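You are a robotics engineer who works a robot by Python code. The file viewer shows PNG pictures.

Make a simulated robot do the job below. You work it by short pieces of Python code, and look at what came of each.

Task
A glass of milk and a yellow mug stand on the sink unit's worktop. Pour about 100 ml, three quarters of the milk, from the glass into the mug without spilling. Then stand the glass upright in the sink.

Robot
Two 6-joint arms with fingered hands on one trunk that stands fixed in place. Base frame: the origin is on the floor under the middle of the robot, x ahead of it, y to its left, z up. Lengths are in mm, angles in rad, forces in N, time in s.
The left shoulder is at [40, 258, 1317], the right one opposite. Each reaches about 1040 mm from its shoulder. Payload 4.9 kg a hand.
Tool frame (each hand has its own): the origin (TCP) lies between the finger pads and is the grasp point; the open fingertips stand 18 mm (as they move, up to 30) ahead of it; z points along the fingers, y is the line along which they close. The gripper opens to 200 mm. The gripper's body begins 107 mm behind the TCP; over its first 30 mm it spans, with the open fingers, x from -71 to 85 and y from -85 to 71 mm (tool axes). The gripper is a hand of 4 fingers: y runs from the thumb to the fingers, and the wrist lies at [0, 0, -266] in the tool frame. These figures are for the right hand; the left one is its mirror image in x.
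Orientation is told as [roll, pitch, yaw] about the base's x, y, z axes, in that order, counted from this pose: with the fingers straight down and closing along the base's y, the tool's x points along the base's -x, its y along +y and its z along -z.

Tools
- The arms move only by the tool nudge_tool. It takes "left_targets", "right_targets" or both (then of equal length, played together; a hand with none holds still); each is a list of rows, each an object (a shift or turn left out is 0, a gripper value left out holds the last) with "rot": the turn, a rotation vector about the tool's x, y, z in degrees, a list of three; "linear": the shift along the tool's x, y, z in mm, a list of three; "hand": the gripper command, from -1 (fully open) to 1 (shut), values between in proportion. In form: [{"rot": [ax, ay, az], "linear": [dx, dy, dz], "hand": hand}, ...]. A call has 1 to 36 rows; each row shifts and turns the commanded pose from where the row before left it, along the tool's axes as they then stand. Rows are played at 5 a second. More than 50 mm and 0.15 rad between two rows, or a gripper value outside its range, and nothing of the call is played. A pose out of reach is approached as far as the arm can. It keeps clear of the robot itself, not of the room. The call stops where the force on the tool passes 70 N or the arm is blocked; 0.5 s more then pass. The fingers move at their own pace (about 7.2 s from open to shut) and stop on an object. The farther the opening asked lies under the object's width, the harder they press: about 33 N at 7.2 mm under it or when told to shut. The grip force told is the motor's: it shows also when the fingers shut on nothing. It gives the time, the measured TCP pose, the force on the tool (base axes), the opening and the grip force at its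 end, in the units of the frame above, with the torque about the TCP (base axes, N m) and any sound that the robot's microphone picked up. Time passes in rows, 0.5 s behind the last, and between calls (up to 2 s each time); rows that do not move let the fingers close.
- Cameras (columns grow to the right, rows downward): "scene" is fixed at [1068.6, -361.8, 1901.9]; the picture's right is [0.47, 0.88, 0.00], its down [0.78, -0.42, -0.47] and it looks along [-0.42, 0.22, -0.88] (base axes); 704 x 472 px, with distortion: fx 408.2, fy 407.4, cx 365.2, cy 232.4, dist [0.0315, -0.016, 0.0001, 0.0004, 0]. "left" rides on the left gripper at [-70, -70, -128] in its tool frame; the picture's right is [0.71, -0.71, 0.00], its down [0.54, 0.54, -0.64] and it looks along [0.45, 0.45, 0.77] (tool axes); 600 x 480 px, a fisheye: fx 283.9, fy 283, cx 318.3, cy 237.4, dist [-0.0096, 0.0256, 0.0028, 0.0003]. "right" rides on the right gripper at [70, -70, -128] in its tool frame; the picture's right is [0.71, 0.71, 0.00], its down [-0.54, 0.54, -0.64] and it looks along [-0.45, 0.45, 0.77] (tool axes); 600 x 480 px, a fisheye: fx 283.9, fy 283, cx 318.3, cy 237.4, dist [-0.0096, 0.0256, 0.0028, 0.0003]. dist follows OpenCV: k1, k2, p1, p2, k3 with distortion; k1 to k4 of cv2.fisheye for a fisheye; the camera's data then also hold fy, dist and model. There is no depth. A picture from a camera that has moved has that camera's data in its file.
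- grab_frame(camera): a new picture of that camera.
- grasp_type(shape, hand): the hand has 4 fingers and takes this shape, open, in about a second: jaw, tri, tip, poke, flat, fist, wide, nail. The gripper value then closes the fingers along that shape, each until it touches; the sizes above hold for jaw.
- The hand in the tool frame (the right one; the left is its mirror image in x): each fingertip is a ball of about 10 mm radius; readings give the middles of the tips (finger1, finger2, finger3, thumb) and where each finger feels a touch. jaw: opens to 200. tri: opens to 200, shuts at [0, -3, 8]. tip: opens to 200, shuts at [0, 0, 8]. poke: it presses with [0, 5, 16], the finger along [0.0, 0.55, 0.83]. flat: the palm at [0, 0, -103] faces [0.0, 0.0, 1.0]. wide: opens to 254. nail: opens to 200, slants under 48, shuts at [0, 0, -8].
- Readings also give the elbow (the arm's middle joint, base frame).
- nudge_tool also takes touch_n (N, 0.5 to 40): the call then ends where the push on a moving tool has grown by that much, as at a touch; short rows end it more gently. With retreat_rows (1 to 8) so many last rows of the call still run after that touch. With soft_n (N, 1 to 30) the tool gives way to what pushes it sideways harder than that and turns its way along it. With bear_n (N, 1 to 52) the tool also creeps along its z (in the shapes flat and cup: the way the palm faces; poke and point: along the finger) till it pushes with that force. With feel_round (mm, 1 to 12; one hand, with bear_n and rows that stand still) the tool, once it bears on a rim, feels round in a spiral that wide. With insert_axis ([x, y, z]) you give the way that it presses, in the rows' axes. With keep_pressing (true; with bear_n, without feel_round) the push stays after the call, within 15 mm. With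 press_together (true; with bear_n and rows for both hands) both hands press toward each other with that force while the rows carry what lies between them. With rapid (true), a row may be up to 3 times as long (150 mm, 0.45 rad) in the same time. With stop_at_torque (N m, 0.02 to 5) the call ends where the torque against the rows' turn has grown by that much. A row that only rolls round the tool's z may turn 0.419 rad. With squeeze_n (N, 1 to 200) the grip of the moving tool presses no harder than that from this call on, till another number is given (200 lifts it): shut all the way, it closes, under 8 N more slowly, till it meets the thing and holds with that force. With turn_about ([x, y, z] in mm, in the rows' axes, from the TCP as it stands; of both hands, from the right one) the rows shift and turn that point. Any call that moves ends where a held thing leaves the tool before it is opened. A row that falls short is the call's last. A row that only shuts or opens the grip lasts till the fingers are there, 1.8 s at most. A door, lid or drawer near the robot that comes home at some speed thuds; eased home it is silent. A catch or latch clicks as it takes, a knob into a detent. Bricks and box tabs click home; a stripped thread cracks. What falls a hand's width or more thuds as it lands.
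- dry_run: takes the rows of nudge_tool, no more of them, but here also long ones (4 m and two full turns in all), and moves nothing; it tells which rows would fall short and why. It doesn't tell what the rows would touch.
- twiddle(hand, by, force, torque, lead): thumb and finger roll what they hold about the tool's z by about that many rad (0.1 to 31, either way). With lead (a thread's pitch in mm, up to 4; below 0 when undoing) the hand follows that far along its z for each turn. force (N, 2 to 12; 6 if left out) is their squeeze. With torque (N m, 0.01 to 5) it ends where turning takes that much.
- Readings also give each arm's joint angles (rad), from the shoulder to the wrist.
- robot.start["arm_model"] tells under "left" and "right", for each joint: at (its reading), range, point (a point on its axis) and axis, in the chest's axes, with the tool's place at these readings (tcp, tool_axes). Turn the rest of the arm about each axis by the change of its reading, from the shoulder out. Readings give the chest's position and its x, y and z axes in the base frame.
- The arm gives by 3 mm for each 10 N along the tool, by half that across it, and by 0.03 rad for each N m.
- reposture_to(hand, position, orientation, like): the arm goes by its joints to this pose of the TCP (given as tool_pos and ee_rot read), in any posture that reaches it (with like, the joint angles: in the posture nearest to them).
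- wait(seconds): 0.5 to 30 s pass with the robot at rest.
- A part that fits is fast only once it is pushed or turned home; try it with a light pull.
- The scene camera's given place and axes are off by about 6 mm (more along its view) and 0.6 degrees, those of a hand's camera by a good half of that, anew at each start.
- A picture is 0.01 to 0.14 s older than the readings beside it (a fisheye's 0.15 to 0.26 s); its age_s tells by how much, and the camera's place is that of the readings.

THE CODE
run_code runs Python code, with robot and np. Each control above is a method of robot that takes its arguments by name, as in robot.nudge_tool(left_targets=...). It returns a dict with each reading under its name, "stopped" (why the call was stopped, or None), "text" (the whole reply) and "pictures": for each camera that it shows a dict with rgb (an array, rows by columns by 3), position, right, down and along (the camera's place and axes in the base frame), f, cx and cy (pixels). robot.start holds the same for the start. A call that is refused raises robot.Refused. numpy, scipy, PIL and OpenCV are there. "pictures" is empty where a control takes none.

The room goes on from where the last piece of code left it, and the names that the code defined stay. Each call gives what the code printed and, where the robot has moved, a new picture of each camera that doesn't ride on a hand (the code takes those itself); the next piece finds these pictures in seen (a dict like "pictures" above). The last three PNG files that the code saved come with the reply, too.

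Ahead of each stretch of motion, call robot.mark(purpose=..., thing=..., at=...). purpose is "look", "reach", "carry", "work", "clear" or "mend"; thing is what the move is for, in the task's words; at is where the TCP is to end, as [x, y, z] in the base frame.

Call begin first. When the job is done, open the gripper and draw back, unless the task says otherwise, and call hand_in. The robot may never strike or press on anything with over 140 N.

Request:
begin()

```text
The code runs in /workdir/runs/start0.
time: 0.0
left_tool_pos: [443.9, 405.8, 1200.7]
left_ee_rot: [0.0, 0.002, 0.0]
left_wrist_force: [-0.6, -0.7, -0.1]
left_ft_torque: [-0.02, -0.01, 0.02]
left_gripper_width: 199.8
left_finger_force: 0.1
left_shape: jaw
left_fingertips: [[-109.9, 0.3, 7.6], [0.0, 109.9, 8.3], [110.3, -0.4, 7.8], [0.0, -110.4, 7.8]]
left_joint angles: [-0.024, 2.395, 0.0, 2.054, -1.222, 1.421, -1.63]
left_elbow: [80.2, 513.3, 1589.2]
right_tool_pos: [352.7, -399.6, 1313.3]
right_ee_rot: [-0.002, 0.0, -0.544]
right_wrist_force: [-0.4, -0.4, -0.4]
right_ft_torque: [-0.03, 0.0, -0.02]
right_gripper_width: 199.8
right_finger_force: 0.0
right_shape: jaw
right_fingertips: [[109.3, 0.1, 7.7], [-0.1, 108.8, 7.9], [-109.3, 0.3, 8.5], [-0.9, -109.9, 8.0]]
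right_joint angles: [0.386, 2.295, 0.0, 2.131, -1.377, 1.901, 1.915]
right_elbow: [-22.0, -538.2, 1560.5]
chest position: [-0.6, -0.2, 1315.6]
chest axes: [[1.0, 0.0, 0.0], [0.0, 1.0, 0.0], [0.0, 0.0, 1.0]]
at 0 s; pictures: scene
```

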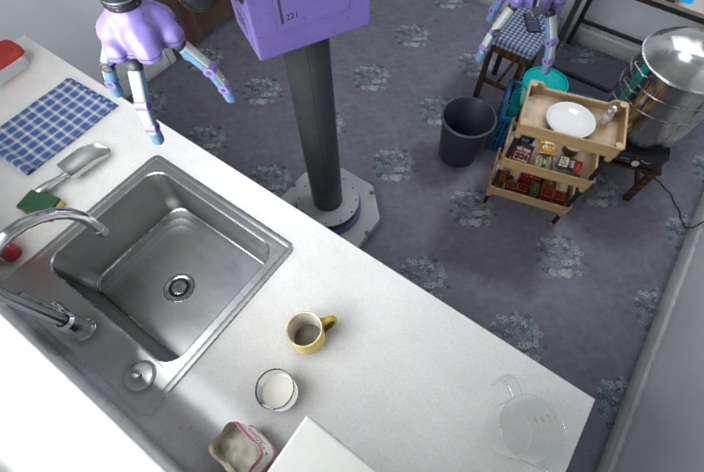

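```python
from PIL import Image
import cv2, json
s=robot.start
print({k:(v if k not in('pictures','text') else None) for k,v in s.items()})
P={}
for c in ['scene','left','right']:
    r=robot.grab_frame(camera=c)
    p=r['pictures'][c]; P[c]=p
    print(c,{k:v for k,v in p.items() if k!='rgb'})
    im=Image.fromarray(p['rgb'])
    im.resize((im.width*2,im.height*2),Image.LANCZOS).save(c+'0.png')
```

```text
{'stopped': None, 'text': None, 'time': 0.0, 'left_tool_pos': [443.9, 405.8, 1200.7], 'left_ee_rot': [0.0, 0.002, 0.0], 'left_wrist_force': [-0.6, -0.7, -0.1], 'left_ft_torque': [-0.02, -0.01, 0.02], 'left_gripper_width': 199.8, 'left_finger_force': 0.1, 'left_shape': 'jaw', 'left_fingertips': [[-109.9, 0.3, 7.6], [0.0, 109.9, 8.3], [110.3, -0.4, 7.8], [0.0, -110.4, 7.8]], 'left_joint angles': [-0.024, 2.395, 0.0, 2.054, -1.222, 1.421, -1.63], 'left_elbow': [80.2, 513.3, 1589.2], 'right_tool_pos': [352.7, -399.6, 1313.3], 'right_ee_rot': [-0.002, 0.0, -0.544], 'right_wrist_force': [-0.4, -0.4, -0.4], 'right_ft_torque': [-0.03, 0.0, -0.02], 'right_gripper_width': 199.8, 'right_finger_force': 0.0, 'right_shape': 'jaw', 'right_fingertips': [[109.3, 0.1, 7.7], [-0.1, 108.8, 7.9], [-109.3, 0.3, 8.5], [-0.9, -109.9, 8.0]], 'right_joint angles': [0.386, 2.295, 0.0, 2.131, -1.377, 1.901, 1.915], 'right_elbow': [-22.0, -538.2, 1560.5], 'chest position': [-0.6, -0.2, 1315.6], 'chest axes': [[1.0, 0.0, 0.0], [0.0, 1.0, 0.0], [0.0, 0.0, 1.0]], 'pictures': None, 'arm_model': {'left': {'at': [-0.02443, 2.39477, 0.0, 2.0546, -1.2226, 1.41983, -1.63101], 'range': [[-1.15192, 2.96706], [-0.40143, 2.56563], [0.0, 0.0], [0.03491, 2.51327], [-2.86234, 2.86234], [-2.86234, 2.86234], [-3.00197, 3.00197]], 'point': [[40.0, 181.6, 0.0], [40.0, 258.1, 0.0], [42.0, 334.1, 82.1], [79.4, 511.6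, 273.0], [206.8, 491.1, 247.7], [444.0, 405.6, 149.5], [444.0, 405.6, 94.5]], 'axis': [[0.0, -1.0, 0.0], [0.9997, 0.0, -0.0244], [0.0, 0.0, 0.0], [-0.0166, 0.7339, -0.6791], [-0.8767, 0.316, 0.3628], [-0.052, 0.8644, 0.5002], [-0.0002, 0.0, 1.0]], 'slides': [False, False, False, False, False, False, False], 'tcp': [444.0, 405.6, -116.2], 'tool_axes': [[-1.0, 0.0001, -0.0001], [0.0001, 1.0, 0.0], [0.0002, 0.0, -1.0]]}, 'right': {'at': [0.38572, 2.29511, 0.0, 2.13122, -1.37741, 1.90014, 1.91445], 'range': [[-1.15192, 2.96706], [-0.40143, 2.56563], [0.0, 0.0], [0.03491, 2.51327], [-2.86234, 2.86234], [-2.86234, 2.86234], [-3.00197, 3.00197]], 'point': [[40.0, -181.7, 0.0], [40.0, -258.1, 0.0], [12.1, -342.0, 68.7], [-22.7, -537.6, 241.4], [103.3, -507.7, 264.0], [351.5, -400.0, 261.9], [351.5, -400.0, 206.9]], 'axis': [[0.0, -1.0, 0.0], [-0.9265, 0.0, -0.3762], [0.0, 0.0, 0.0], [-0.2817, 0.6626, 0.694], [0.9173, 0.3981, -0.0077], [0.1728, 0.8485, -0.5002], [0.0, 0.0, -1.0]], 'slides': [False, False, False, False, False, False, False], 'tcp': [351.5, -400.0, -3.8], 'tool_axes': [[-0.8554, 0.518, 0.0], [0.518, 0.8554, 0.0], [0.0, 0.0, -1.0]]}}}
scene {'position': array([1068.6, -361.8, 1901.9]), 'right': array([0.4719, 0.8817, 0.    ]), 'down': array([ 0.7772, -0.416 , -0.4722]), 'along': array([-0.4163,  0.2228, -0.8815]), 'f': 408.2, 'cx': 365.2, 'cy': 232.4, 'fy': 407.4, 'dist': array([ 0.0315, -0.016 ,  0.0001,  0.0004,  0.    ]), 'model': 'radial', 'age_s': 0.095}
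left {'position': array([ 514.3,  335.7, 1328.6]), 'right': array([-0.7077, -0.7065,  0.0013]), 'down': array([-0.5403,  0.5423,  0.6434]), 'along': array([-0.4553,  0.4546, -0.7656]), 'f': 283.9, 'cx': 318.3, 'cy': 237.4, 'fy': 283.0, 'dist': array([-0.0096,  0.0256,  0.0028,  0.0003]), 'model': 'fisheye', 'age_s': 0.217}
right {'position': array([ 254.7, -425.2, 1441.5]), 'right': array([-2.389e-01,  9.710e-01,  9.000e-04]), 'down': array([0.7436, 0.1824, 0.6432]), 'along': array([ 0.6244,  0.1543, -0.7657]), 'f': 283.9, 'cx': 318.3, 'cy': 237.4, 'fy': 283.0, 'dist': array([-0.0096,  0.0256,  0.0028,  0.0003]), 'model': 'fisheye', 'age_s': 0.217}
at 0 s; pictures: scene0.png, left0.png, right0.png
```

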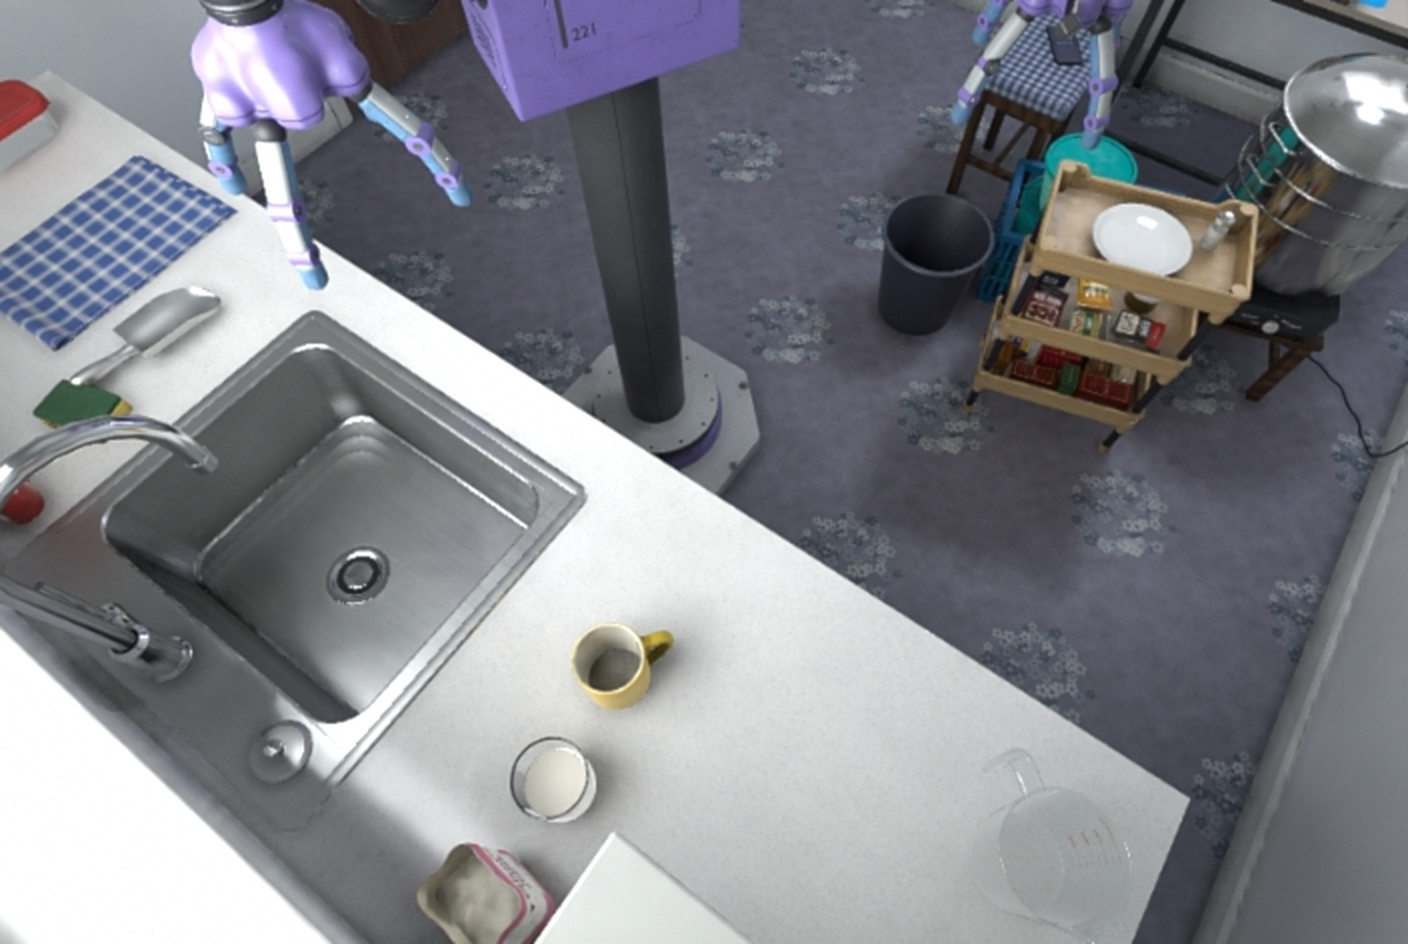

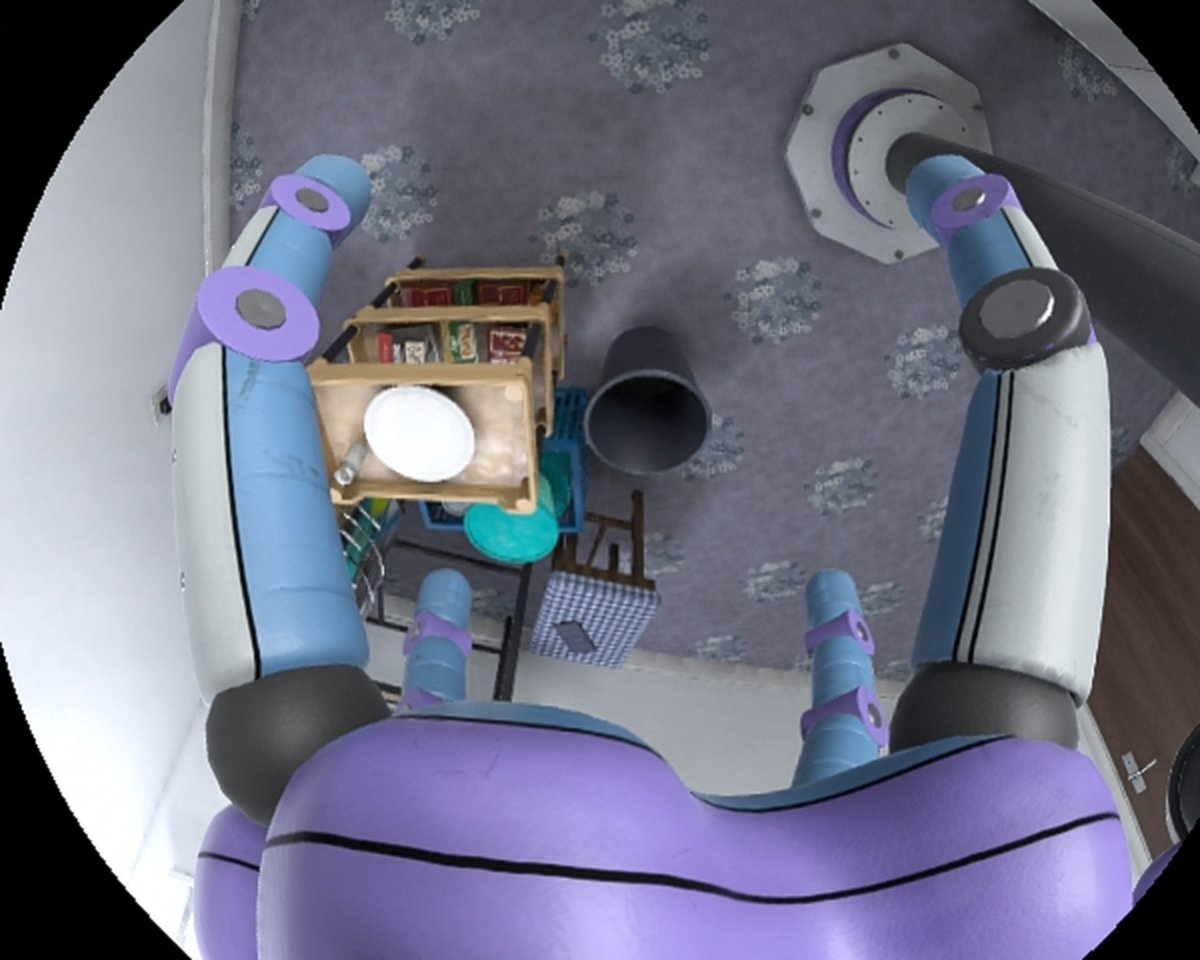

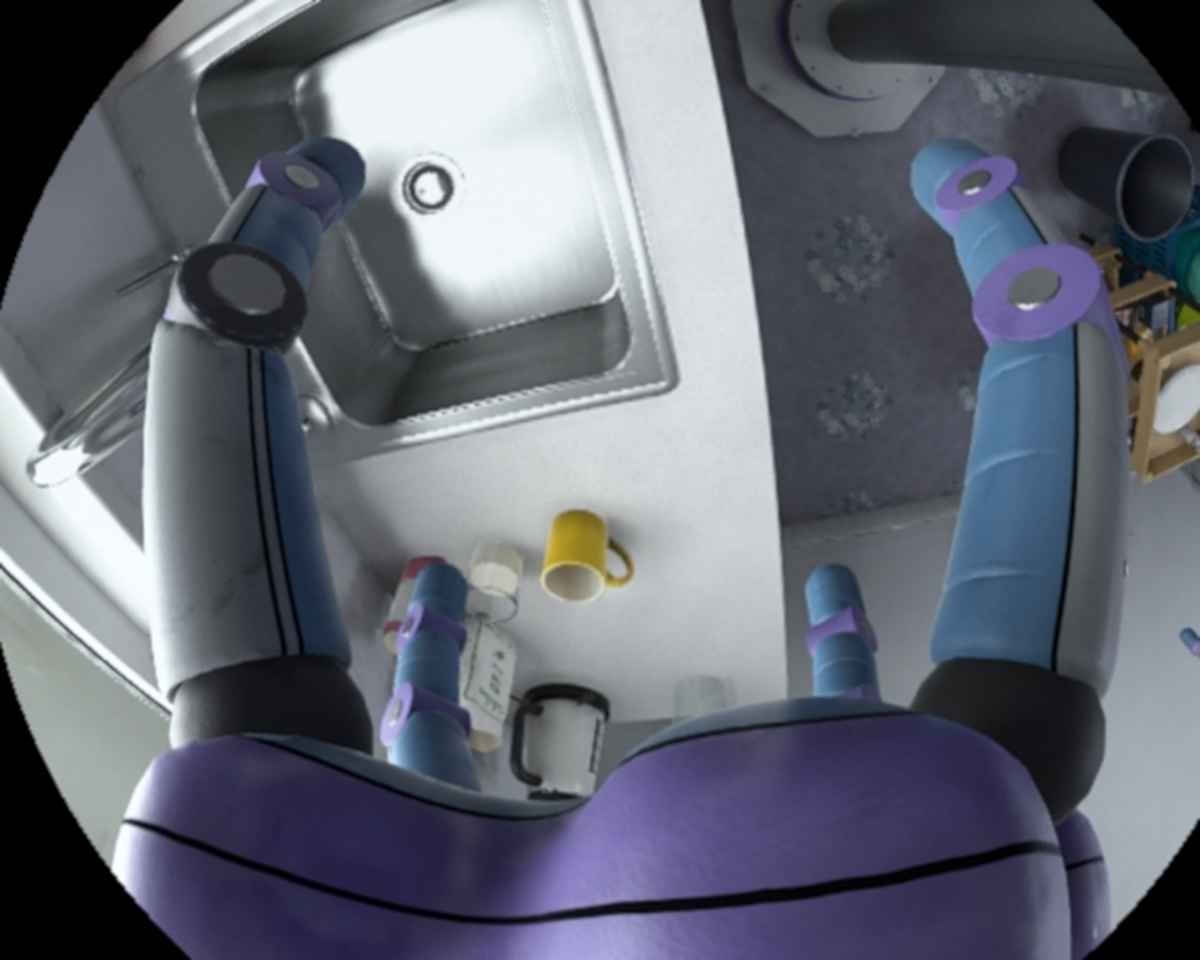

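```python
def Kof(p): return np.array([[p['f'],0,p['cx']],[0,p['fy'],p['cy']],[0,0,1.]])
def Rof(p): return np.array([p['right'],p['down'],p['along']]).T
def ray(p,u,v):
    pt=np.array([[[u,v]]],float)
    if p['model']=='fisheye':
        x=(u-p['cx'])/p['f']; y=(v-p['cy'])/p['fy']; td=np.hypot(x,y); k=p['dist']
        t=td
        for _ in range(30):
            fv=t*(1+k[0]*t**2+k[1]*t**4+k[2]*t**6+k[3]*t**8)-td
            df=1+3*k[0]*t**2+5*k[1]*t**4+7*k[2]*t**6+9*k[3]*t**8
            t-=fv/df
        d=np.array([np.sin(t)*x/max(td,1e-9),np.sin(t)*y/max(td,1e-9),np.cos(t)])
    else:
        q=cv2.undistortPoints(pt,Kof(p),np.array(p['dist']))[0,0]
        d=np.array([q[0],q[1],1.]); d/=np.linalg.norm(d)
    return np.array(p['position'],float),Rof(p)@d
def proj(p,X):
    X=np.atleast_2d(np.array(X,float)); c=(X-p['position'])@Rof(p)
    if p['model']=='fisheye':
        r=np.hypot(c[:,0],c[:,1]); t=np.arctan2(r,c[:,2]); k=p['dist']
        td=t*(1+k[0]*t**2+k[1]*t**4+k[2]*t**6+k[3]*t**8)
        return np.c_[p['cx']+p['f']*td*c[:,0]/np.maximum(r,1e-9),p['cy']+p['fy']*td*c[:,1]/np.maximum(r,1e-9)]
    return cv2.projectPoints(c,np.zeros(3),np.zeros(3),Kof(p),np.array(p['dist']))[0][:,0]
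def onz(p,u,v,z):
    o,d=ray(p,u,v); return o+d*(z-o[2])/d[2]
def tri(*obs):
    A=np.zeros((3,3));b=np.zeros(3);rs=[ray(*o) for o in obs]
    for o,d in rs:
        M=np.eye(3)-np.outer(d,d);A+=M;b+=M@o
    X=np.linalg.solve(A,b)
    return X.round(1),[round(float(np.linalg.norm(np.cross(X-o,d))),1) for o,d in rs]
def crop(p,x0,y0,x1,y1,name,k=None,curves=None,gamma=1.0):
    from PIL import ImageDraw
    k=k or max(1,int(1100/max(x1-x0,y1-y0)))
    a=p['rgb'][y0:y1,x0:x1]
    if gamma!=1: a=(255*(a/255.)**gamma).astype(np.uint8)
    im=Image.fromarray(a).resize((a.shape[1]*k,a.shape[0]*k),Image.BICUBIC)
    d=ImageDraw.Draw(im)
    st=10 if max(x1-x0,y1-y0)<=160 else 20 if max(x1-x0,y1-y0)<=320 else 50
    for x in range((x0//st+1)*st,x1,st):
        X=(x-x0+.5)*k; d.line([X,0,X,8],fill=(255,0,0)); d.text((X+2,8),str(x),fill=(255,0,0))
    for y in range((y0//st+1)*st,y1,st):
        Y=(y-y0+.5)*k; d.line([0,Y,8,Y],fill=(255,0,0)); d.text((10,Y-5),str(y),fill=(255,0,0))
    for cv in (curves or []):
        uv=proj(p,cv)
        for u,v in uv:
            X=(u-x0+.5)*k;Y=(v-y0+.5)*k
            d.ellipse([X-1.2,Y-1.2,X+1.2,Y+1.2],fill=(255,0,0))
    im.save(name)
crop(P['scene'],235,295,355,425,'a.png')
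crop(P['right'],180,235,340,415,'b.png')
print(tri((P['scene'],179,287.5),(P['right'],214.5,93)))
print(tri((P['scene'],292,245.5),(P['right'],338,194)))
```

```text
(array([ 427.9, -645.2,  750.1]), [0.6, 0.6])
(array([ 549.6, -307.3,  923.3]), [1.7, 1.7])
at 0 s; pictures: a.png, b.png
```

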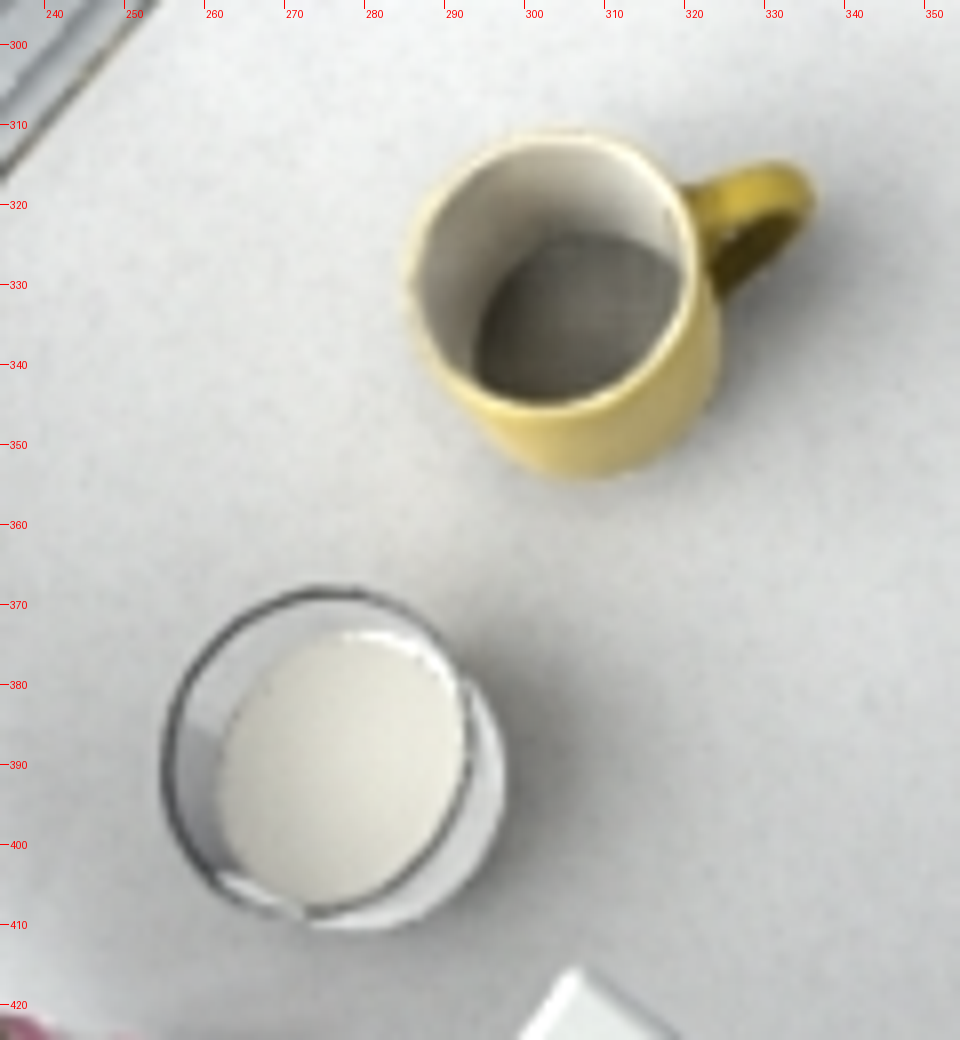

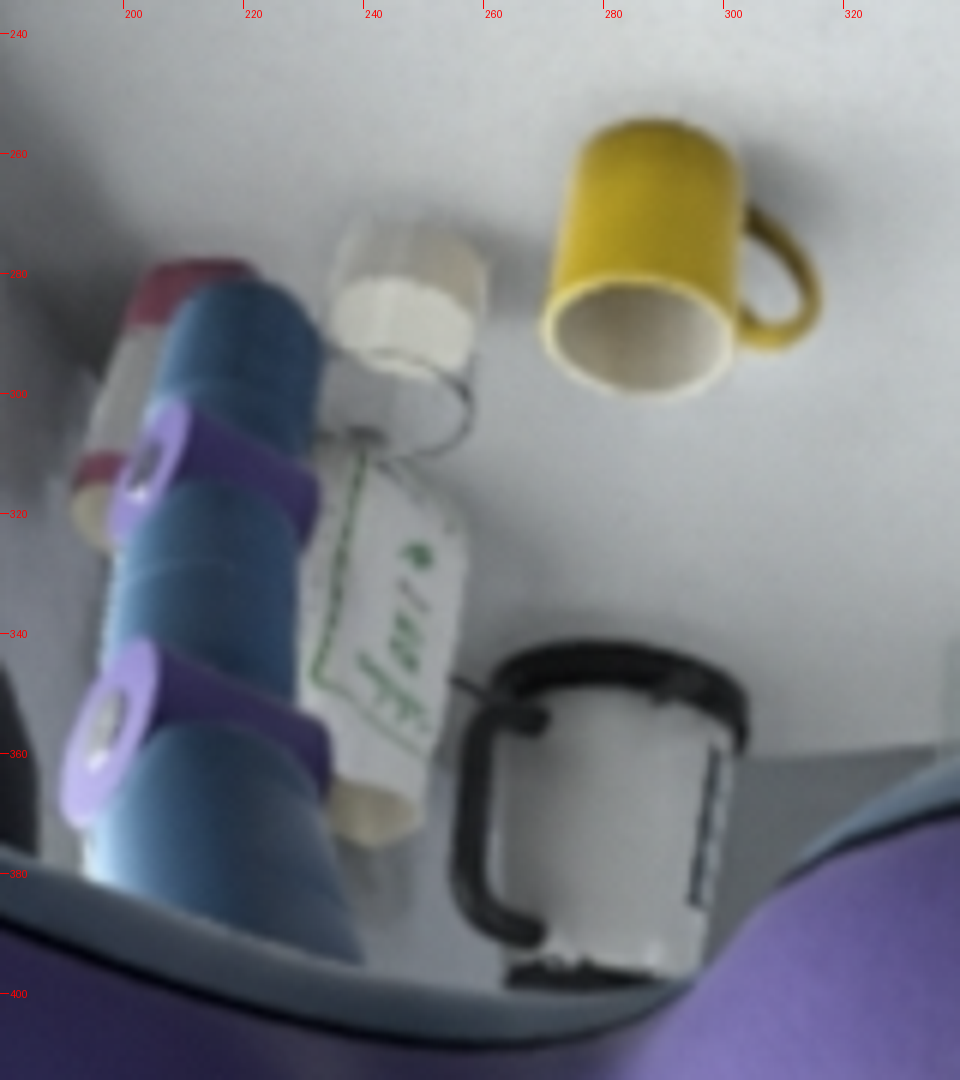

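```python
from scipy.optimize import least_squares
S=P['scene'];Rr=P['right']
def A(x,y): return (235+x/8-.5,295+y/8-.5)
def B(x,y): return (180+x/6-.5,235+y/6-.5)
def circ(c,r,n=60):
    t=np.linspace(0,2*np.pi,n,endpoint=False); return np.c_[c[0]+r*np.cos(t),c[1]+r*np.sin(t),np.full(n,c[2])]
def fitc(obs,x0):
    def f(x):
        o=[]
        for p,pts in obs:
            for u,v in pts:
                X=onz(p,u,v,x[2]); o.append(np.hypot(*(X[:2]-x[:2]))-x[3])
        return o
    r=least_squares(f,x0); return r.x.round(1),np.round(r.fun,1)
mug=fitc([(S,[A(*q) for q in [(555,128),(405,275),(545,418),(703,265),(450,175),(660,170),(450,380),(660,365)]]),(Rr,[B(*q) for q in [(543,328),(640,272),(738,338),(645,398),(575,285),(710,292),(570,372)]])],[700,-350,1000,40])
gl=fitc([(S,[A(*q) for q in [(330,592),(168,765),(310,914),(470,735),(220,642),(430,635),(205,868),(420,850)]]),(Rr,[B(*q) for q in [(385,352),(440,372),(470,410),(440,450),(400,460),(335,350)]])],[800,-450,1000,40])
print(mug,gl)
milk=fitc([(S,[A(*q) for q in [(360,632),(218,785),(465,735),(265,675),(435,660),(245,865)]]),(Rr,[B(*q) for q in [(400,278),(332,320),(475,335),(410,378),(455,295),(350,288),(455,368)]])],[800,-450,1000,40])
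print(milk)
for n,(u,v) in dict(e1=(270,205),e2=(560,392),e3=(1188,798),e4=(1140,925),e0=(50,72),s1=(314,312),s2=(584,490),s3=(290,830),s4=(0,570),b1=(310,340),b2=(548,490),b3=(345,728),b4=(98,525),plug=(279,749),fau=(165,660),bag=(490,900)).items():
    print(n,onz(S,u/2,v/2,920).round())
print('spout',tri((S,105,231),(Rr,22,236)))
for z in (1400,1500,1600,1700): print(z,onz(S,307,416,z).round(),onz(S,375,471,z).round(),onz(S,268,471,z).round())
```

```text
(array([ 793.3, -370. , 1005.8,   40.5]), array([ 0.6, -1. , -1. ,  2.1, -0.1,  0.5, -2.3,  0.5,  1.7,  0.6, -3.2,
        0.1,  1.1, -0.2,  0.7])) (array([ 877.1, -473.5, 1001.9,   38.9]), array([ 0.1, -1.4,  0.1,  1. , -0.5,  0.1, -1.4, -0.9,  0.2, -0.2, -1.3,
       -1.6,  3. ,  2.7]))
(array([ 875.8, -473.2,  958.1,   34.6]), array([ 0. , -0.4, -2.2, -0.6,  0.1, -0.2,  1. , -0.7, -1.6,  2.8,  2.8,
       -0.6, -0.3]))
e1 [-172. -547.  920.]
e2 [ 385. -273.  920.]
e3 [1214.  135.  920.]
e4 [1284.    5.  920.]
e0 [-685. -816.  920.]
s1 [  79. -543.  920.]
s2 [ 546. -305.  920.]
s3 [ 777. -751.  920.]
s4 [ 303. -996.  920.]
b1 [ 128. -562.  920.]
b2 [ 523. -347.  920.]
b3 [ 699. -669.  920.]
b4 [ 296. -879.  920.]
plug [ 687. -741.  920.]
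fau [ 520. -836.  920.]
bag [ 945. -583.  920.]
spout (array([ 479.3, -662.9, 1252.7]), [63.3, 63.3])
1400 [1007. -402. 1400.] [1089. -361. 1400.] [1035. -460. 1400.]
1500 [1019. -394. 1500.] [1085. -361. 1500.] [1042. -441. 1500.]
1600 [1031. -386. 1600.] [1081. -361. 1600.] [1048. -421. 1600.]
1700 [1044. -378. 1700.] [1077. -361. 1700.] [1055. -401. 1700.]
at 0 s; pictures: none, as the robot has not moved
```

```python
from scipy.spatial.transform import Rotation as Ro, Slerp
R0=np.diag([-1.,1,-1])
def Rtool(rpy): return Ro.from_euler('xyz',rpy).as_matrix()@R0
def rpy_of(R): return Ro.from_matrix(R@R0.T).as_euler('xyz')
am=s['arm_model']['right']; CH=np.array(s['chest position'])
def fk(q,full=False):
    T=np.eye(4);pts=[]
    for i in range(7):
        a=np.array(am['axis'][i]);p=np.array(am['point'][i])
        pts.append((T@np.r_[p,1])[:3]+CH)
        if np.linalg.norm(a)<.5: continue
        Rm=Ro.from_rotvec(a/np.linalg.norm(a)*(q[i]-am['at'][i])).as_matrix()
        M=np.eye(4);M[:3,:3]=Rm;M[:3,3]=p-Rm@p;T=T@M
    X=(T@np.r_[am['tcp'],1])[:3]+CH; R=T[:3,:3]@np.array(am['tool_axes']).T
    return (X,R,pts) if full else (X,R)
idx=[0,1,3,4,5,6];lo=np.array(am['range'])[idx,0];hi=np.array(am['range'])[idx,1]
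def ik(X,R,q0):
    def f(x):
        q=np.zeros(7);q[idx]=x;Y,Q=fk(q)
        return np.r_[Y-X,300*Ro.from_matrix(Q@R.T).as_rotvec()]
    r=least_squares(f,np.clip(np.array(q0)[idx],lo+1e-4,hi-1e-4),bounds=(lo,hi))
    q=np.zeros(7);q[idx]=r.x;return q,np.linalg.norm(r.fun)
X0=np.array(s['right_tool_pos']);Rs=Rtool(s['right_ee_rot']);q0=np.array(s['right_joint angles'])
print(Rs.round(3),fk(q0))
def tray(p,u,v,X,R):
    o,d=ray(p,u,v);return R.T@(o-X),R.T@d
for n,(u,v),yy in [('tip',(948,180),0),('dip',(975,182),-11),('pip',(1035,288),-12),('base',(1010,730),0),('prox_in',(932,655),0),('prox_out',(1115,680),0),('pip_in',(975,305),-12),('pip_out',(1098,275),-12)]:
    o,d=tray(Rr,u/2,v/2,X0,Rs);print(n,(o+d*(yy-o[1])/d[1]).round(1))
U=np.array([.897,.442,0]);V=np.array([.442,-.897,0])
def uv(X): return np.array([X@U,X@V,X[2]]).round()
crop(S,0,180,180,400,'a.png')
crop(S,180,390,320,472,'b.png')
crop(Rr,0,90,180,290,'c.png')
```

```text
[[-0.856  0.518 -0.001]
 [ 0.518  0.856 -0.002]
 [ 0.    -0.002 -1.   ]] (array([ 350.72642594, -400.08917882, 1311.93590737]), array([[-8.54832466e-01,  5.18935831e-01, -4.67066722e-04],
       [ 5.18935489e-01,  8.54832524e-01,  6.88848702e-04],
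       [ 7.56732098e-04,  3.46472737e-04, -9.99999654e-01]]))
tip [117.2   0.   17.9]
dip [112.9 -11.  -12.9]
pip [ 98.6 -12.  -54.8]
base [  61.3    0.  -107. ]
prox_in [ 55.    0.  -92.2]
prox_out [  75.4    0.  -107.7]
pip_in [ 89.3 -12.  -49. ]
pip_out [107.1 -12.  -61.4]
at 0 s; pictures: a.png, b.png, c.png
```

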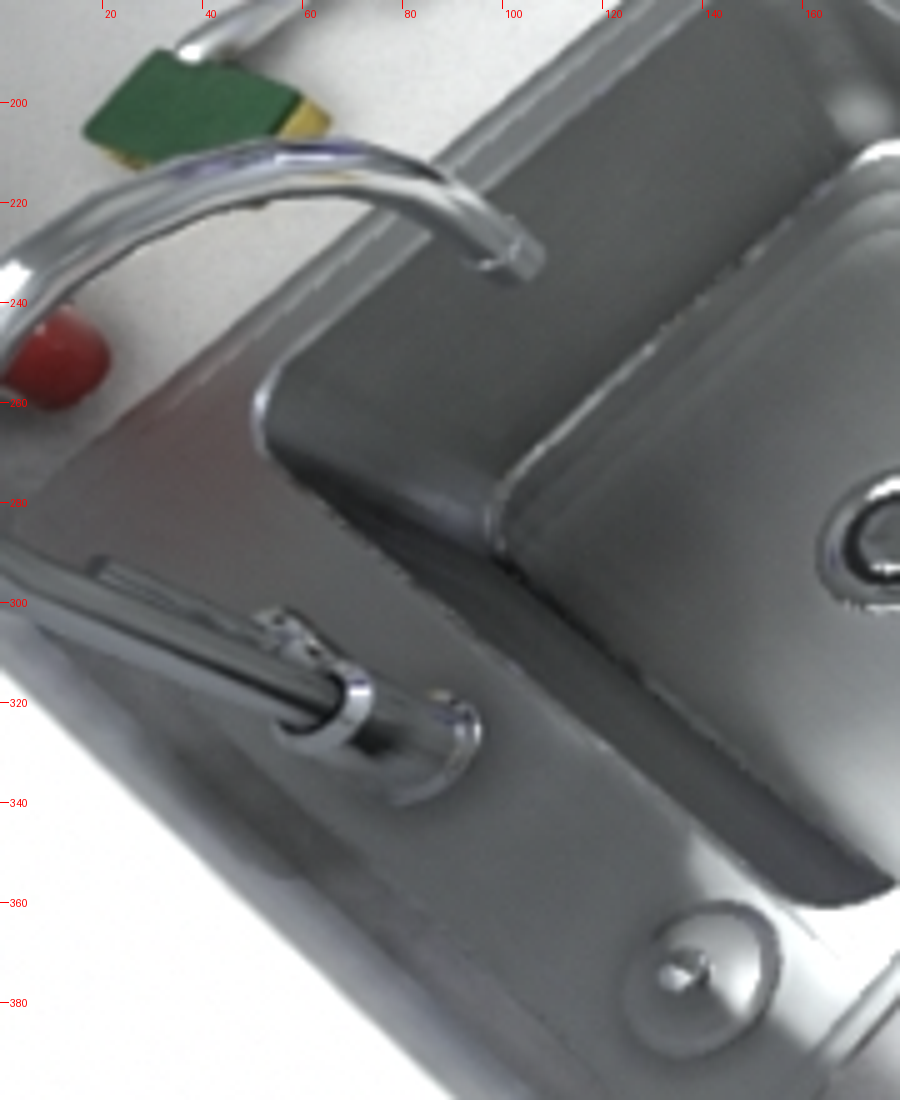

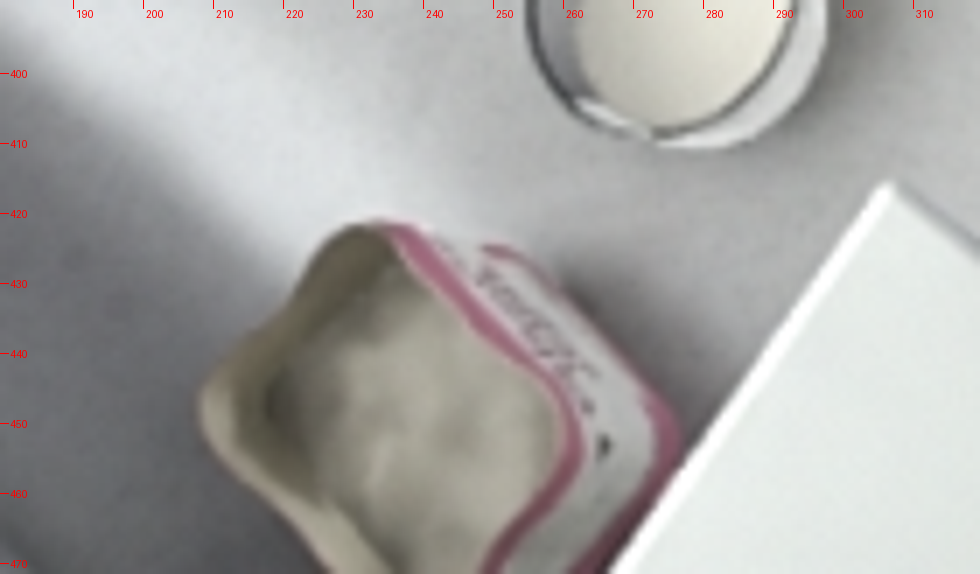

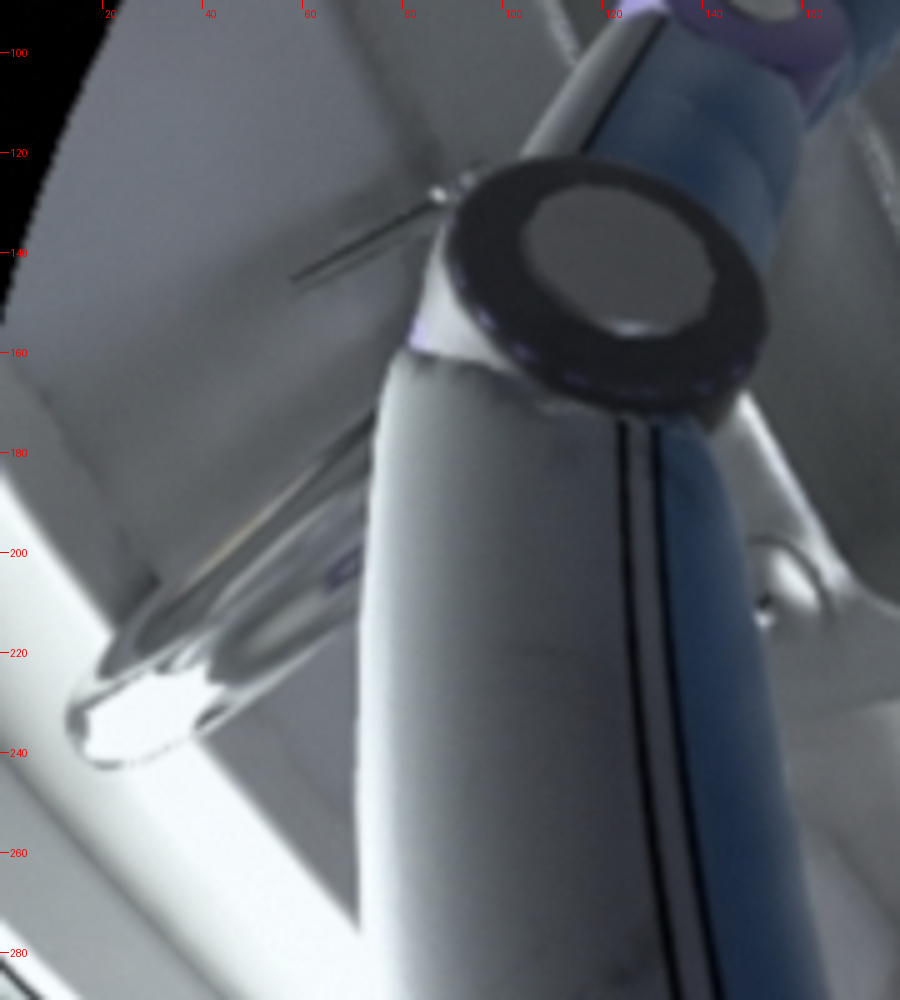

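```python
def Rz(a): return Ro.from_euler('z',a,degrees=True).as_matrix()
def az(a): return np.array([np.cos(np.radians(a)),np.sin(np.radians(a)),0])
Z=np.array([0,0,1.])
def lean(a,t): return Ro.from_rotvec(np.cross(Z,az(a))*np.radians(t)).as_matrix()
def Rgrasp(t,a=166): return lean(a,t)@Rz(a-180)@R0
G=np.array([877,-473.4,962.]);M=np.array([793.3,-370,1005.8])
for t in (18,20,21,22,23,24,25,27):
    R=Rgrasp(t);X=G-8*R[:,2];q,e=ik(X,R,q0);print(t,q.round(2),round(e,1),np.round(fk(q,True)[2][3]))
Rg=Rgrasp(24);Xg=G-8*Rg[:,2];qg,_=ik(Xg,Rg,q0)
lip0=np.array([877,-473.4,1002])+39*az(31)
for d in (70,90,110,130):
    q=qg
    for th in (0,25,50,75):
        Q=lean(d,th)@Rz(d-31);L=M-20*az(d)+Z*(25 if th>=50 else 100)
        X=L+Q@(Xg-lip0);q,e=ik(X,Q@Rg,q);pts=fk(q,True)[2];print(d,th,q.round(2),round(e,1),pts[3].round(),pts[5].round())
for u_,v_ in [(105,232),(60,210),(0,242),(0,292),(65,320)]:
    o,dd=ray(S,u_,v_);X=o+dd*(97-o@U)/(dd@U);print('tap',uv(X),proj(Rr,X).round())
for z in (1030,1060):
    for u_,v_ in [(238,422),(262,452),(208,447)]:
        X=onz(S,u_,v_,z);print('bag',uv(X),proj(Rr,X).round())
for z in (1100,1200,1300,1400): print(z,proj(Rr,onz(S,307,416,z)).round())
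```

```text
18 [-1.04  2.57  0.    1.19  0.06  0.5   0.93] 148.7 [ 325. -462. 1447.]
20 [-1.03  2.57  0.    1.21  0.1   0.45  0.91] 144.6 [ 325. -462. 1448.]
21 [-1.03  2.57  0.    1.22  0.12  0.43  0.9 ] 142.6 [ 325. -462. 1448.]
22 [-1.    2.57  0.    1.42 -1.76 -0.08  3.  ] 154.7 [ 320. -462. 1458.]
23 [-1.    2.57  0.    1.42 -1.76 -0.08  3.  ] 151.4 [ 320. -462. 1458.]
24 [-1.    2.57  0.    1.41 -1.76 -0.09  3.  ] 148.1 [ 320. -462. 1457.]
25 [-1.    2.57  0.    1.41 -1.76 -0.09  3.  ] 144.9 [ 321. -462. 1457.]
27 [-1.    2.57  0.    1.4  -1.76 -0.1   3.  ] 138.8 [ 321. -462. 1456.]
70 0 [-0.79  2.57  0.    1.61 -2.28 -0.2   3.  ] 106.1 [ 285. -462. 1512.] [ 576. -472. 1238.]
70 25 [-0.64  2.57  0.    1.57 -0.82  0.59  0.95] 117.2 [ 252. -462. 1547.] [ 589. -480. 1333.]
70 50 [-0.67  2.57  0.    1.71 -1.6   0.61  1.49] 186.5 [ 260. -462. 1540.] [ 560. -449. 1277.]
70 75 [-0.64  2.57  0.    1.86 -2.22  0.9   1.65] 255.6 [ 252. -462. 1548.] [ 525. -417. 1260.]
90 0 [-0.9   2.57  0.    1.36 -2.41 -0.6   3.  ] 107.1 [ 305. -462. 1485.] [ 618. -524. 1245.]
90 25 [-0.82  2.57  0.    1.47 -2.8  -0.29  3.  ] 148.2 [ 290. -462. 1506.] [ 604. -502. 1262.]
90 50 [-0.71  2.57  0.    1.69 -1.75  0.44  1.4 ] 159.7 [ 267. -462. 1533.] [ 563. -454. 1265.]
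90 75 [-0.68  2.57  0.    1.86 -2.56  0.82  1.72] 210.9 [ 262. -462. 1538.] [ 521. -416. 1238.]
110 0 [-0.97  2.57  0.    1.14 -2.47 -0.98  3.  ] 106.0 [ 316. -462. 1466.] [ 648. -568. 1272.]
110 25 [-0.83  2.57  0.    1.3  -2.86 -0.64  3.  ] 116.9 [ 292. -462. 1503.] [ 631. -537. 1306.]
110 50 [-0.75  2.57  0.    1.64 -1.82  0.25  1.27] 136.2 [ 276. -462. 1522.] [ 572. -465. 1254.]
110 75 [-0.73  2.57  0.    1.83 -2.86  0.71  1.81] 166.8 [ 272. -462. 1527.] [ 526. -423. 1222.]
130 0 [-1.01  2.57  0.    1.   -2.45 -1.26  2.96] 132.7 [ 321. -462. 1456.] [ 663. -593. 1296.]
130 25 [-0.81  2.57  0.    1.3  -2.86 -0.7   2.75] 119.8 [ 288. -462. 1508.] [ 631. -537. 1318.]
130 50 [-0.8   2.57  0.    1.57 -1.17  0.05  0.45] 118.6 [ 286. -462. 1511.] [ 585. -481. 1246.]
130 75 [-0.72  2.57  0.    1.75 -2.86  0.45  1.73] 132.8 [ 269. -462. 1530.] [ 548. -440. 1245.]
tap [  97.  782. 1118.] [[126. 153.]]
tap [  97.  803. 1238.] [[ 64. 204.]]
tap [  97.  902. 1263.] [[ 17. 233.]]
tap [  97.  975. 1176.] [[ 35. 207.]]
tap [ 97. 974. 992.] [[ 96. 156.]]
bag [ 569.  898. 1030.] [[213. 311.]]
bag [ 641.  908. 1030.] [[221. 326.]]
bag [ 553.  961. 1030.] [[191. 309.]]
bag [ 577.  894. 1060.] [[213. 322.]]
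bag [ 647.  905. 1060.] [[221. 336.]]
bag [ 562.  955. 1060.] [[191. 320.]]
1100 [[254. 353.]]
1200 [[253. 389.]]
1300 [[251. 427.]]
1400 [[251. 466.]]
at 0 s; pictures: none, as the robot has not moved
```

```python
rng=np.random.default_rng(0)
def allik(X,R,n=30):
    out=[];best=(1e9,None)
    for _ in range(n):
        q=np.zeros(7);q[idx]=rng.uniform(lo,hi);q,e=ik(X,R,q)
        if e<best[0]:best=(e,q)
        if e<.5 and not any(np.abs(q-o).max()<.05 for o in out): out.append(q)
    return out,best
def show(n,X,R,k=24):
    o,b=allik(X,R,k);print(n,'best',round(b[0],1),b[1].round(2) if not o else '')
    for q in o: print('    ',q.round(2),fk(q,True)[2][3].round())
import time;t0=time.time()
for t in (21,23,26):
    R=Rgrasp(t);show(t,G-8*R[:,2],R)
show('start',X0,Rs)
K=195*U+700*V+Z*805
show('sink',K,Rgrasp(24,150))
print(time.time()-t0)
```

```text
21 best 0.0 
     [1.3  0.25 0.   0.27 2.8  1.43 1.16] [ 396. -352. 1250.]
     [ 1.3   0.25  0.    0.26  0.48 -1.43 -1.16] [ 396. -352. 1250.]
23 best 0.0 
     [ 1.18  0.26  0.    0.48  0.53 -1.5  -1.12] [ 385. -354. 1208.]
     [1.18 0.26 0.   0.48 2.8  1.51 1.15] [ 385. -354. 1208.]
26 best 0.0 
     [ 1.08  0.26  0.    0.64  0.56 -1.52 -1.09] [ 373. -356. 1175.]
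     [1.08 0.26 0.   0.64 2.81 1.52 1.16] [ 373. -356. 1175.]
start best 0.0 
     [ 0.38  2.32  0.    2.12 -1.36  1.88  1.91] [ -23. -532. 1563.]
sink best 0.0 
     [-0.98  2.13  0.    1.91  0.81 -0.58  0.56] [ 221. -576. 1398.]
     [-0.32  1.02  0.    1.91  1.01 -1.37 -0.27] [   8. -576. 1119.]
     [-0.98  2.13  0.    1.91 -2.63  0.58 -2.88] [ 221. -576. 1398.]
7.512267112731934
at 0 s; pictures: none, as the robot has not moved
```

```python
Rg=Rgrasp(22);Xg=G-8*Rg[:,2]
qg,e=ik(Xg,Rg,[1.18,.26,0,.48,.53,-1.5,-1.12]);print(qg.round(2),e)
def jpath(qa,qb,n=21):
    return [fk(qa+(qb-qa)*t,True) for t in np.linspace(0,1,n)]
def dev(qa,qb,n=15):
    Xs=np.array([f[0] for f in jpath(qa,qb,n)]);a,b=Xs[0],Xs[-1];d=b-a
    t=np.clip((Xs-a)@d/(d@d),0,1);return np.linalg.norm(Xs-a-np.outer(t,d),axis=1).max(),min(a[2],b[2])-Xs[:,2].min(),np.linalg.norm(np.diff(Xs,axis=0),axis=1).sum()
res=[]
for x in (450,550,650,750,850):
  for y in (-470,-400,-330):
    for z in (1130,1200,1280):
      for t in (22,45,65):
        R=Rgrasp(t);q,e=ik(np.array([x,y,z]),R,qg)
        if e<.5: res.append((np.round(dev(q0,q)),x,y,z,t,q.round(2)))
res.sort(key=lambda r:r[0][0])
for r in res[:12]:print(r)
print([r for r in res if r[1]==850][:3])
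for d in (70,90,110,130,160):
    q=qg
    for th in (0,25,50,75):
        Q=lean(d,th)@Rz(d-31);L=M-20*az(d)+Z*(25 if th>=50 else 100)
        X=L+Q@(Xg-lip0);q,e=ik(X,Q@Rg,q);pts=fk(q,True)[2];print(d,th,q.round(2),round(e,1),pts[3].round(),pts[5].round())
```

```text
[ 1.22  0.26  0.    0.4   0.51 -1.48 -1.13] 5.396110305861757e-13
(array([276.,   0., 782.]), 650, -470, 1130, 65, array([ 0.  ,  1.12,  0.  ,  2.19,  0.68, -1.24, -0.29]))
(array([284.,   0., 791.]), 650, -470, 1200, 65, array([ 0.14,  1.21,  0.  ,  2.21,  0.88, -1.34, -0.27]))
(array([288.,   0., 883.]), 650, -330, 1130, 65, array([ 0.18,  0.1 ,  0.  ,  2.27,  0.31, -1.61, -0.87]))
(array([290.,   0., 849.]), 650, -400, 1130, 65, array([ 0.14,  0.59,  0.  ,  2.25,  0.57, -1.53, -0.56]))
(array([301.,   0., 916.]), 650, -330, 1200, 65, array([ 0.35,  0.1 ,  0.  ,  2.29,  0.44, -1.87, -0.8 ]))
(array([302.,   0., 873.]), 650, -400, 1200, 65, array([ 0.3 ,  0.62,  0.  ,  2.27,  0.75, -1.75, -0.5 ]))
(array([304.,   0., 853.]), 650, -470, 1280, 65, array([ 0.4 ,  1.11,  0.  ,  2.18,  1.09, -1.6 , -0.35]))
(array([306.,   0., 958.]), 750, -330, 1130, 65, array([ 0.39,  0.05,  0.  ,  1.97,  0.24, -1.48, -0.94]))
(array([309.,   0., 838.]), 550, -400, 1130, 45, array([ 0.12,  1.21,  0.  ,  2.4 ,  1.3 , -1.79, -0.04]))
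(array([311.,   0., 961.]), 650, -330, 1280, 65, array([ 0.58,  0.1 ,  0.  ,  2.27,  0.61, -2.15, -0.69]))
(array([313.,   0., 918.]), 650, -400, 1280, 65, array([ 0.53,  0.59,  0.  ,  2.25,  0.94, -2.01, -0.45]))
(array([314.,   0., 961.]), 750, -400, 1130, 65, array([ 0.38,  0.33,  0.  ,  1.94,  0.44, -1.45, -0.84]))
[(array([ 338.,    0., 1062.]), 850, -330, 1130, 65, array([ 0.61,  0.03,  0.  ,  1.61,  0.15, -1.31, -0.99])), (array([ 347.,    0., 1078.]), 850, -400, 1130, 65, array([ 0.61,  0.21,  0.  ,  1.59,  0.32, -1.28, -0.99])), (array([ 349.,    0., 1085.]), 850, -330, 1200, 65, array([ 0.72,  0.04,  0.  ,  1.63,  0.22, -1.46, -0.96]))]
70 0 [ 0.92  0.39  0.    1.19  1.32 -2.28 -1.26] 0.0 [ 334. -401. 1133.] [ 680. -469. 1320.]
70 25 [ 1.02  0.2   0.    1.13  0.88 -2.49 -1.3 ] 0.0 [ 368. -334. 1153.] [ 715. -374. 1347.]
70 50 [ 0.98  0.03  0.    0.97  0.17 -2.26 -1.54] 0.0 [ 368. -270. 1137.] [ 750. -277. 1254.]
70 75 [ 1.07 -0.09  0.    0.64 -0.36 -2.16 -1.56] 0.0 [ 382. -226. 1167.] [ 779. -197. 1194.]
90 0 [ 1.08  0.39  0.    0.9   1.34 -2.24 -1.7 ] 0.0 [ 360. -398. 1182.] [ 721. -501. 1320.]
90 25 [ 1.05  0.24  0.    1.07  0.88 -2.33 -1.74] 0.0 [ 370. -348. 1164.] [ 721. -401. 1347.]
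90 50 [ 0.89  0.07  0.    1.14  0.18 -2.06 -1.98] 0.0 [ 350. -284. 1107.] [ 721. -298. 1254.]
90 75 [ 0.83 -0.08  0.    1.09 -0.47 -1.84 -2.09] 0.0 [ 336. -229. 1089.] [ 721. -212. 1194.]
110 0 [ 1.48  0.34  0.    0.17  1.06 -1.97 -2.37] 1.4 [ 392. -384. 1318.] [ 768. -518. 1320.]
110 25 [ 1.11  0.26  0.    0.95  0.9  -2.19 -2.17] 0.0 [ 377. -356. 1185.] [ 736. -424. 1347.]
110 50 [ 0.84  0.13  0.    1.23  0.3  -1.89 -2.37] 0.0 [ 336. -306. 1092.] [ 701. -327. 1254.]
110 75 [ 0.68 -0.02  0.    1.35 -0.35 -1.57 -2.52] 0.0 [ 300. -250. 1047.] [ 671. -247. 1194.]
130 0 [ 1.49  0.32  0.    0.17  1.08 -2.03 -2.64] 38.1 [ 395. -376. 1318.] [ 774. -502. 1320.]
130 25 [ 1.21  0.27  0.    0.75  0.92 -2.08 -2.59] 0.0 [ 388. -357. 1220.] [ 758. -440. 1347.]
130 50 [ 0.82  0.2   0.    1.25  0.49 -1.76 -2.74] 0.0 [ 329. -331. 1089.] [ 691. -361. 1254.]
130 75 [ 0.59  0.09  0.    1.49 -0.05 -1.37 -2.9 ] 0.0 [ 274. -290. 1026.] [ 636. -296. 1194.]
160 0 [ 1.48  0.26  0.    0.2   1.09 -2.17 -3.  ] 81.5 [ 401. -355. 1315.] [ 787. -457. 1326.]
160 25 [ 1.26  0.25  0.    0.68  1.05 -2.13 -3.  ] 31.3 [ 393. -352. 1235.] [ 766. -434. 1351.]
160 50 [ 0.83  0.25  0.    1.29  0.86 -1.87 -3.  ] 62.8 [ 328. -351. 1095.] [ 680. -386. 1278.]
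160 75 [ 0.55  0.25  0.    1.65  0.52 -1.48 -3.  ] 103.8 [ 258. -350. 1025.] [ 598. -351. 1233.]
at 0 s; pictures: none, as the robot has not moved
```

```python
from scipy.optimize import minimize
tapuv=[(782,1105),(785,1180),(803,1238),(850,1270),(902,1263),(960,1225),(975,1176),(975,1080),(975,990)]
TAP=np.array([97*U+v*V+z*Z for v,z in tapuv])
def handpts(X,R,w=200):
    r=w/2+10;pip=78+(r-49)*.35
    p=[[70,-70,-128],[0,0,-266],[0,0,-200]]
    for a in [(1,0),(0,1),(-1,0),(0,-1)]:
        p+=[[a[0]*r,a[1]*r,8],[a[0]*pip,a[1]*pip,-52],[a[0]*60,a[1]*60,-110]]
    return X+np.array(p)@R.T
def tapdist(q,w=200):
    X,R,pts=fk(q,True);H=handpts(X,R,w)
    arm=np.linspace(pts[3],pts[5],8)
    return min(np.linalg.norm(H[:,None]-TAP,axis=2).min()-35,np.linalg.norm(arm[:,None]-TAP,axis=2).min()-80)
Xp=Xg+Z*105+az(166)*15;Rp=Rgrasp(24)
qp,e=ik(Xp,Rp,qg);print(Xp,qp.round(2),e)
def full(x): q=np.zeros(7);q[idx]=x;return q
def rotlen(qa,qb):
    Rs_=[f[1] for f in jpath(qa,qb,9)];return sum(Ro.from_matrix(a.T@b).magnitude() for a,b in zip(Rs_,Rs_[1:]))
def cost(x):
    q=full(x);a=dev(q0,q,9);b=dev(q,qp,9)
    return a[2]+b[2]+3*max(0,a[0]-130)+3*a[1]+60*(rotlen(q0,q)+rotlen(q,qp))
r=minimize(cost,[0.05,1.2,2.0,0.3,-0.45,0.2],bounds=[(-1,1),(0.5,1.25),(1.5,2.4),(-2,2),(-1.2,-.35),(-2,2)],method='L-BFGS-B',options=dict(maxiter=40))
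qm=full(r.x);print(qm.round(2),dev(q0,qm),dev(qm,qp),rotlen(q0,qm),rotlen(qm,qp))
for qa,qb in((q0,qm),(qm,qp)):
    for t in np.linspace(0,1,7):
        q=qa+(qb-qa)*t;X,R,pts=fk(q,True);print(X.round(),R[:,2].round(2),pts[3].round(),pts[5].round(),round(tapdist(q)))
```

```text
[ 859.53773069 -469.04616727 1074.41747084] [ 1.16  0.27  0.    0.77  0.69 -1.85 -0.95] 4.896091707316927e-13
[-0.01  0.5   0.    1.9  -1.29 -0.35  0.65] (np.float64(130.19232613137058), np.float64(0.0), np.float64(508.63475474417845)) (np.float64(175.74235916897211), np.float64(28.030112453113134), np.float64(468.18444911652966)) 2.825488033298776 2.248292356873276
[ 351. -400. 1312.] [-0.  0. -1.] [ -23. -538. 1557.] [ 351. -400. 1578.] 195
[ 456. -370. 1273.] [ 0.26  0.28 -0.93] [  22. -598. 1472.] [ 387. -444. 1519.] 161
[ 549. -331. 1260.] [ 0.48  0.54 -0.69] [  59. -629. 1369.] [ 420. -474. 1443.] 187
[ 624. -311. 1264.] [ 0.67  0.66 -0.33] [  84. -626. 1259.] [ 446. -487. 1352.] 121
[ 679. -326. 1264.] [0.82 0.57 0.03] [  93. -591. 1151.] [ 461. -478. 1255.] 96
[ 709. -372. 1235.] [0.92 0.28 0.29] [  87. -526. 1058.] [ 465. -446. 1157.] 126
[ 703. -427. 1164.] [ 0.92 -0.14  0.36] [  69. -437.  988.] [ 457. -391. 1069.] 187
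[ 703. -427. 1164.] [ 0.92 -0.14  0.36] [  69. -437.  988.] [ 457. -391. 1069.] 187
[ 748. -531. 1161.] [ 0.85 -0.44  0.28] [ 133. -425.  993.] [ 521. -414. 1087.] 166
[ 782. -607. 1132.] [ 0.75 -0.65  0.06] [ 196. -412. 1012.] [ 581. -433. 1116.] 155
[ 809. -637. 1090.] [ 0.65 -0.72 -0.24] [ 255. -399. 1043.] [ 636. -446. 1153.] 156
[ 834. -617. 1056.] [ 0.57 -0.62 -0.54] [ 307. -386. 1087.] [ 684. -452. 1200.] 169
[ 853. -555. 1047.] [ 0.49 -0.39 -0.78] [ 350. -373. 1140.] [ 724. -451. 1255.] 186
[ 860. -469. 1074.] [ 0.39 -0.1  -0.91] [ 382. -360. 1202.] [ 755. -443. 1317.] 208
at 0 s; pictures: none, as the robot has not moved
```

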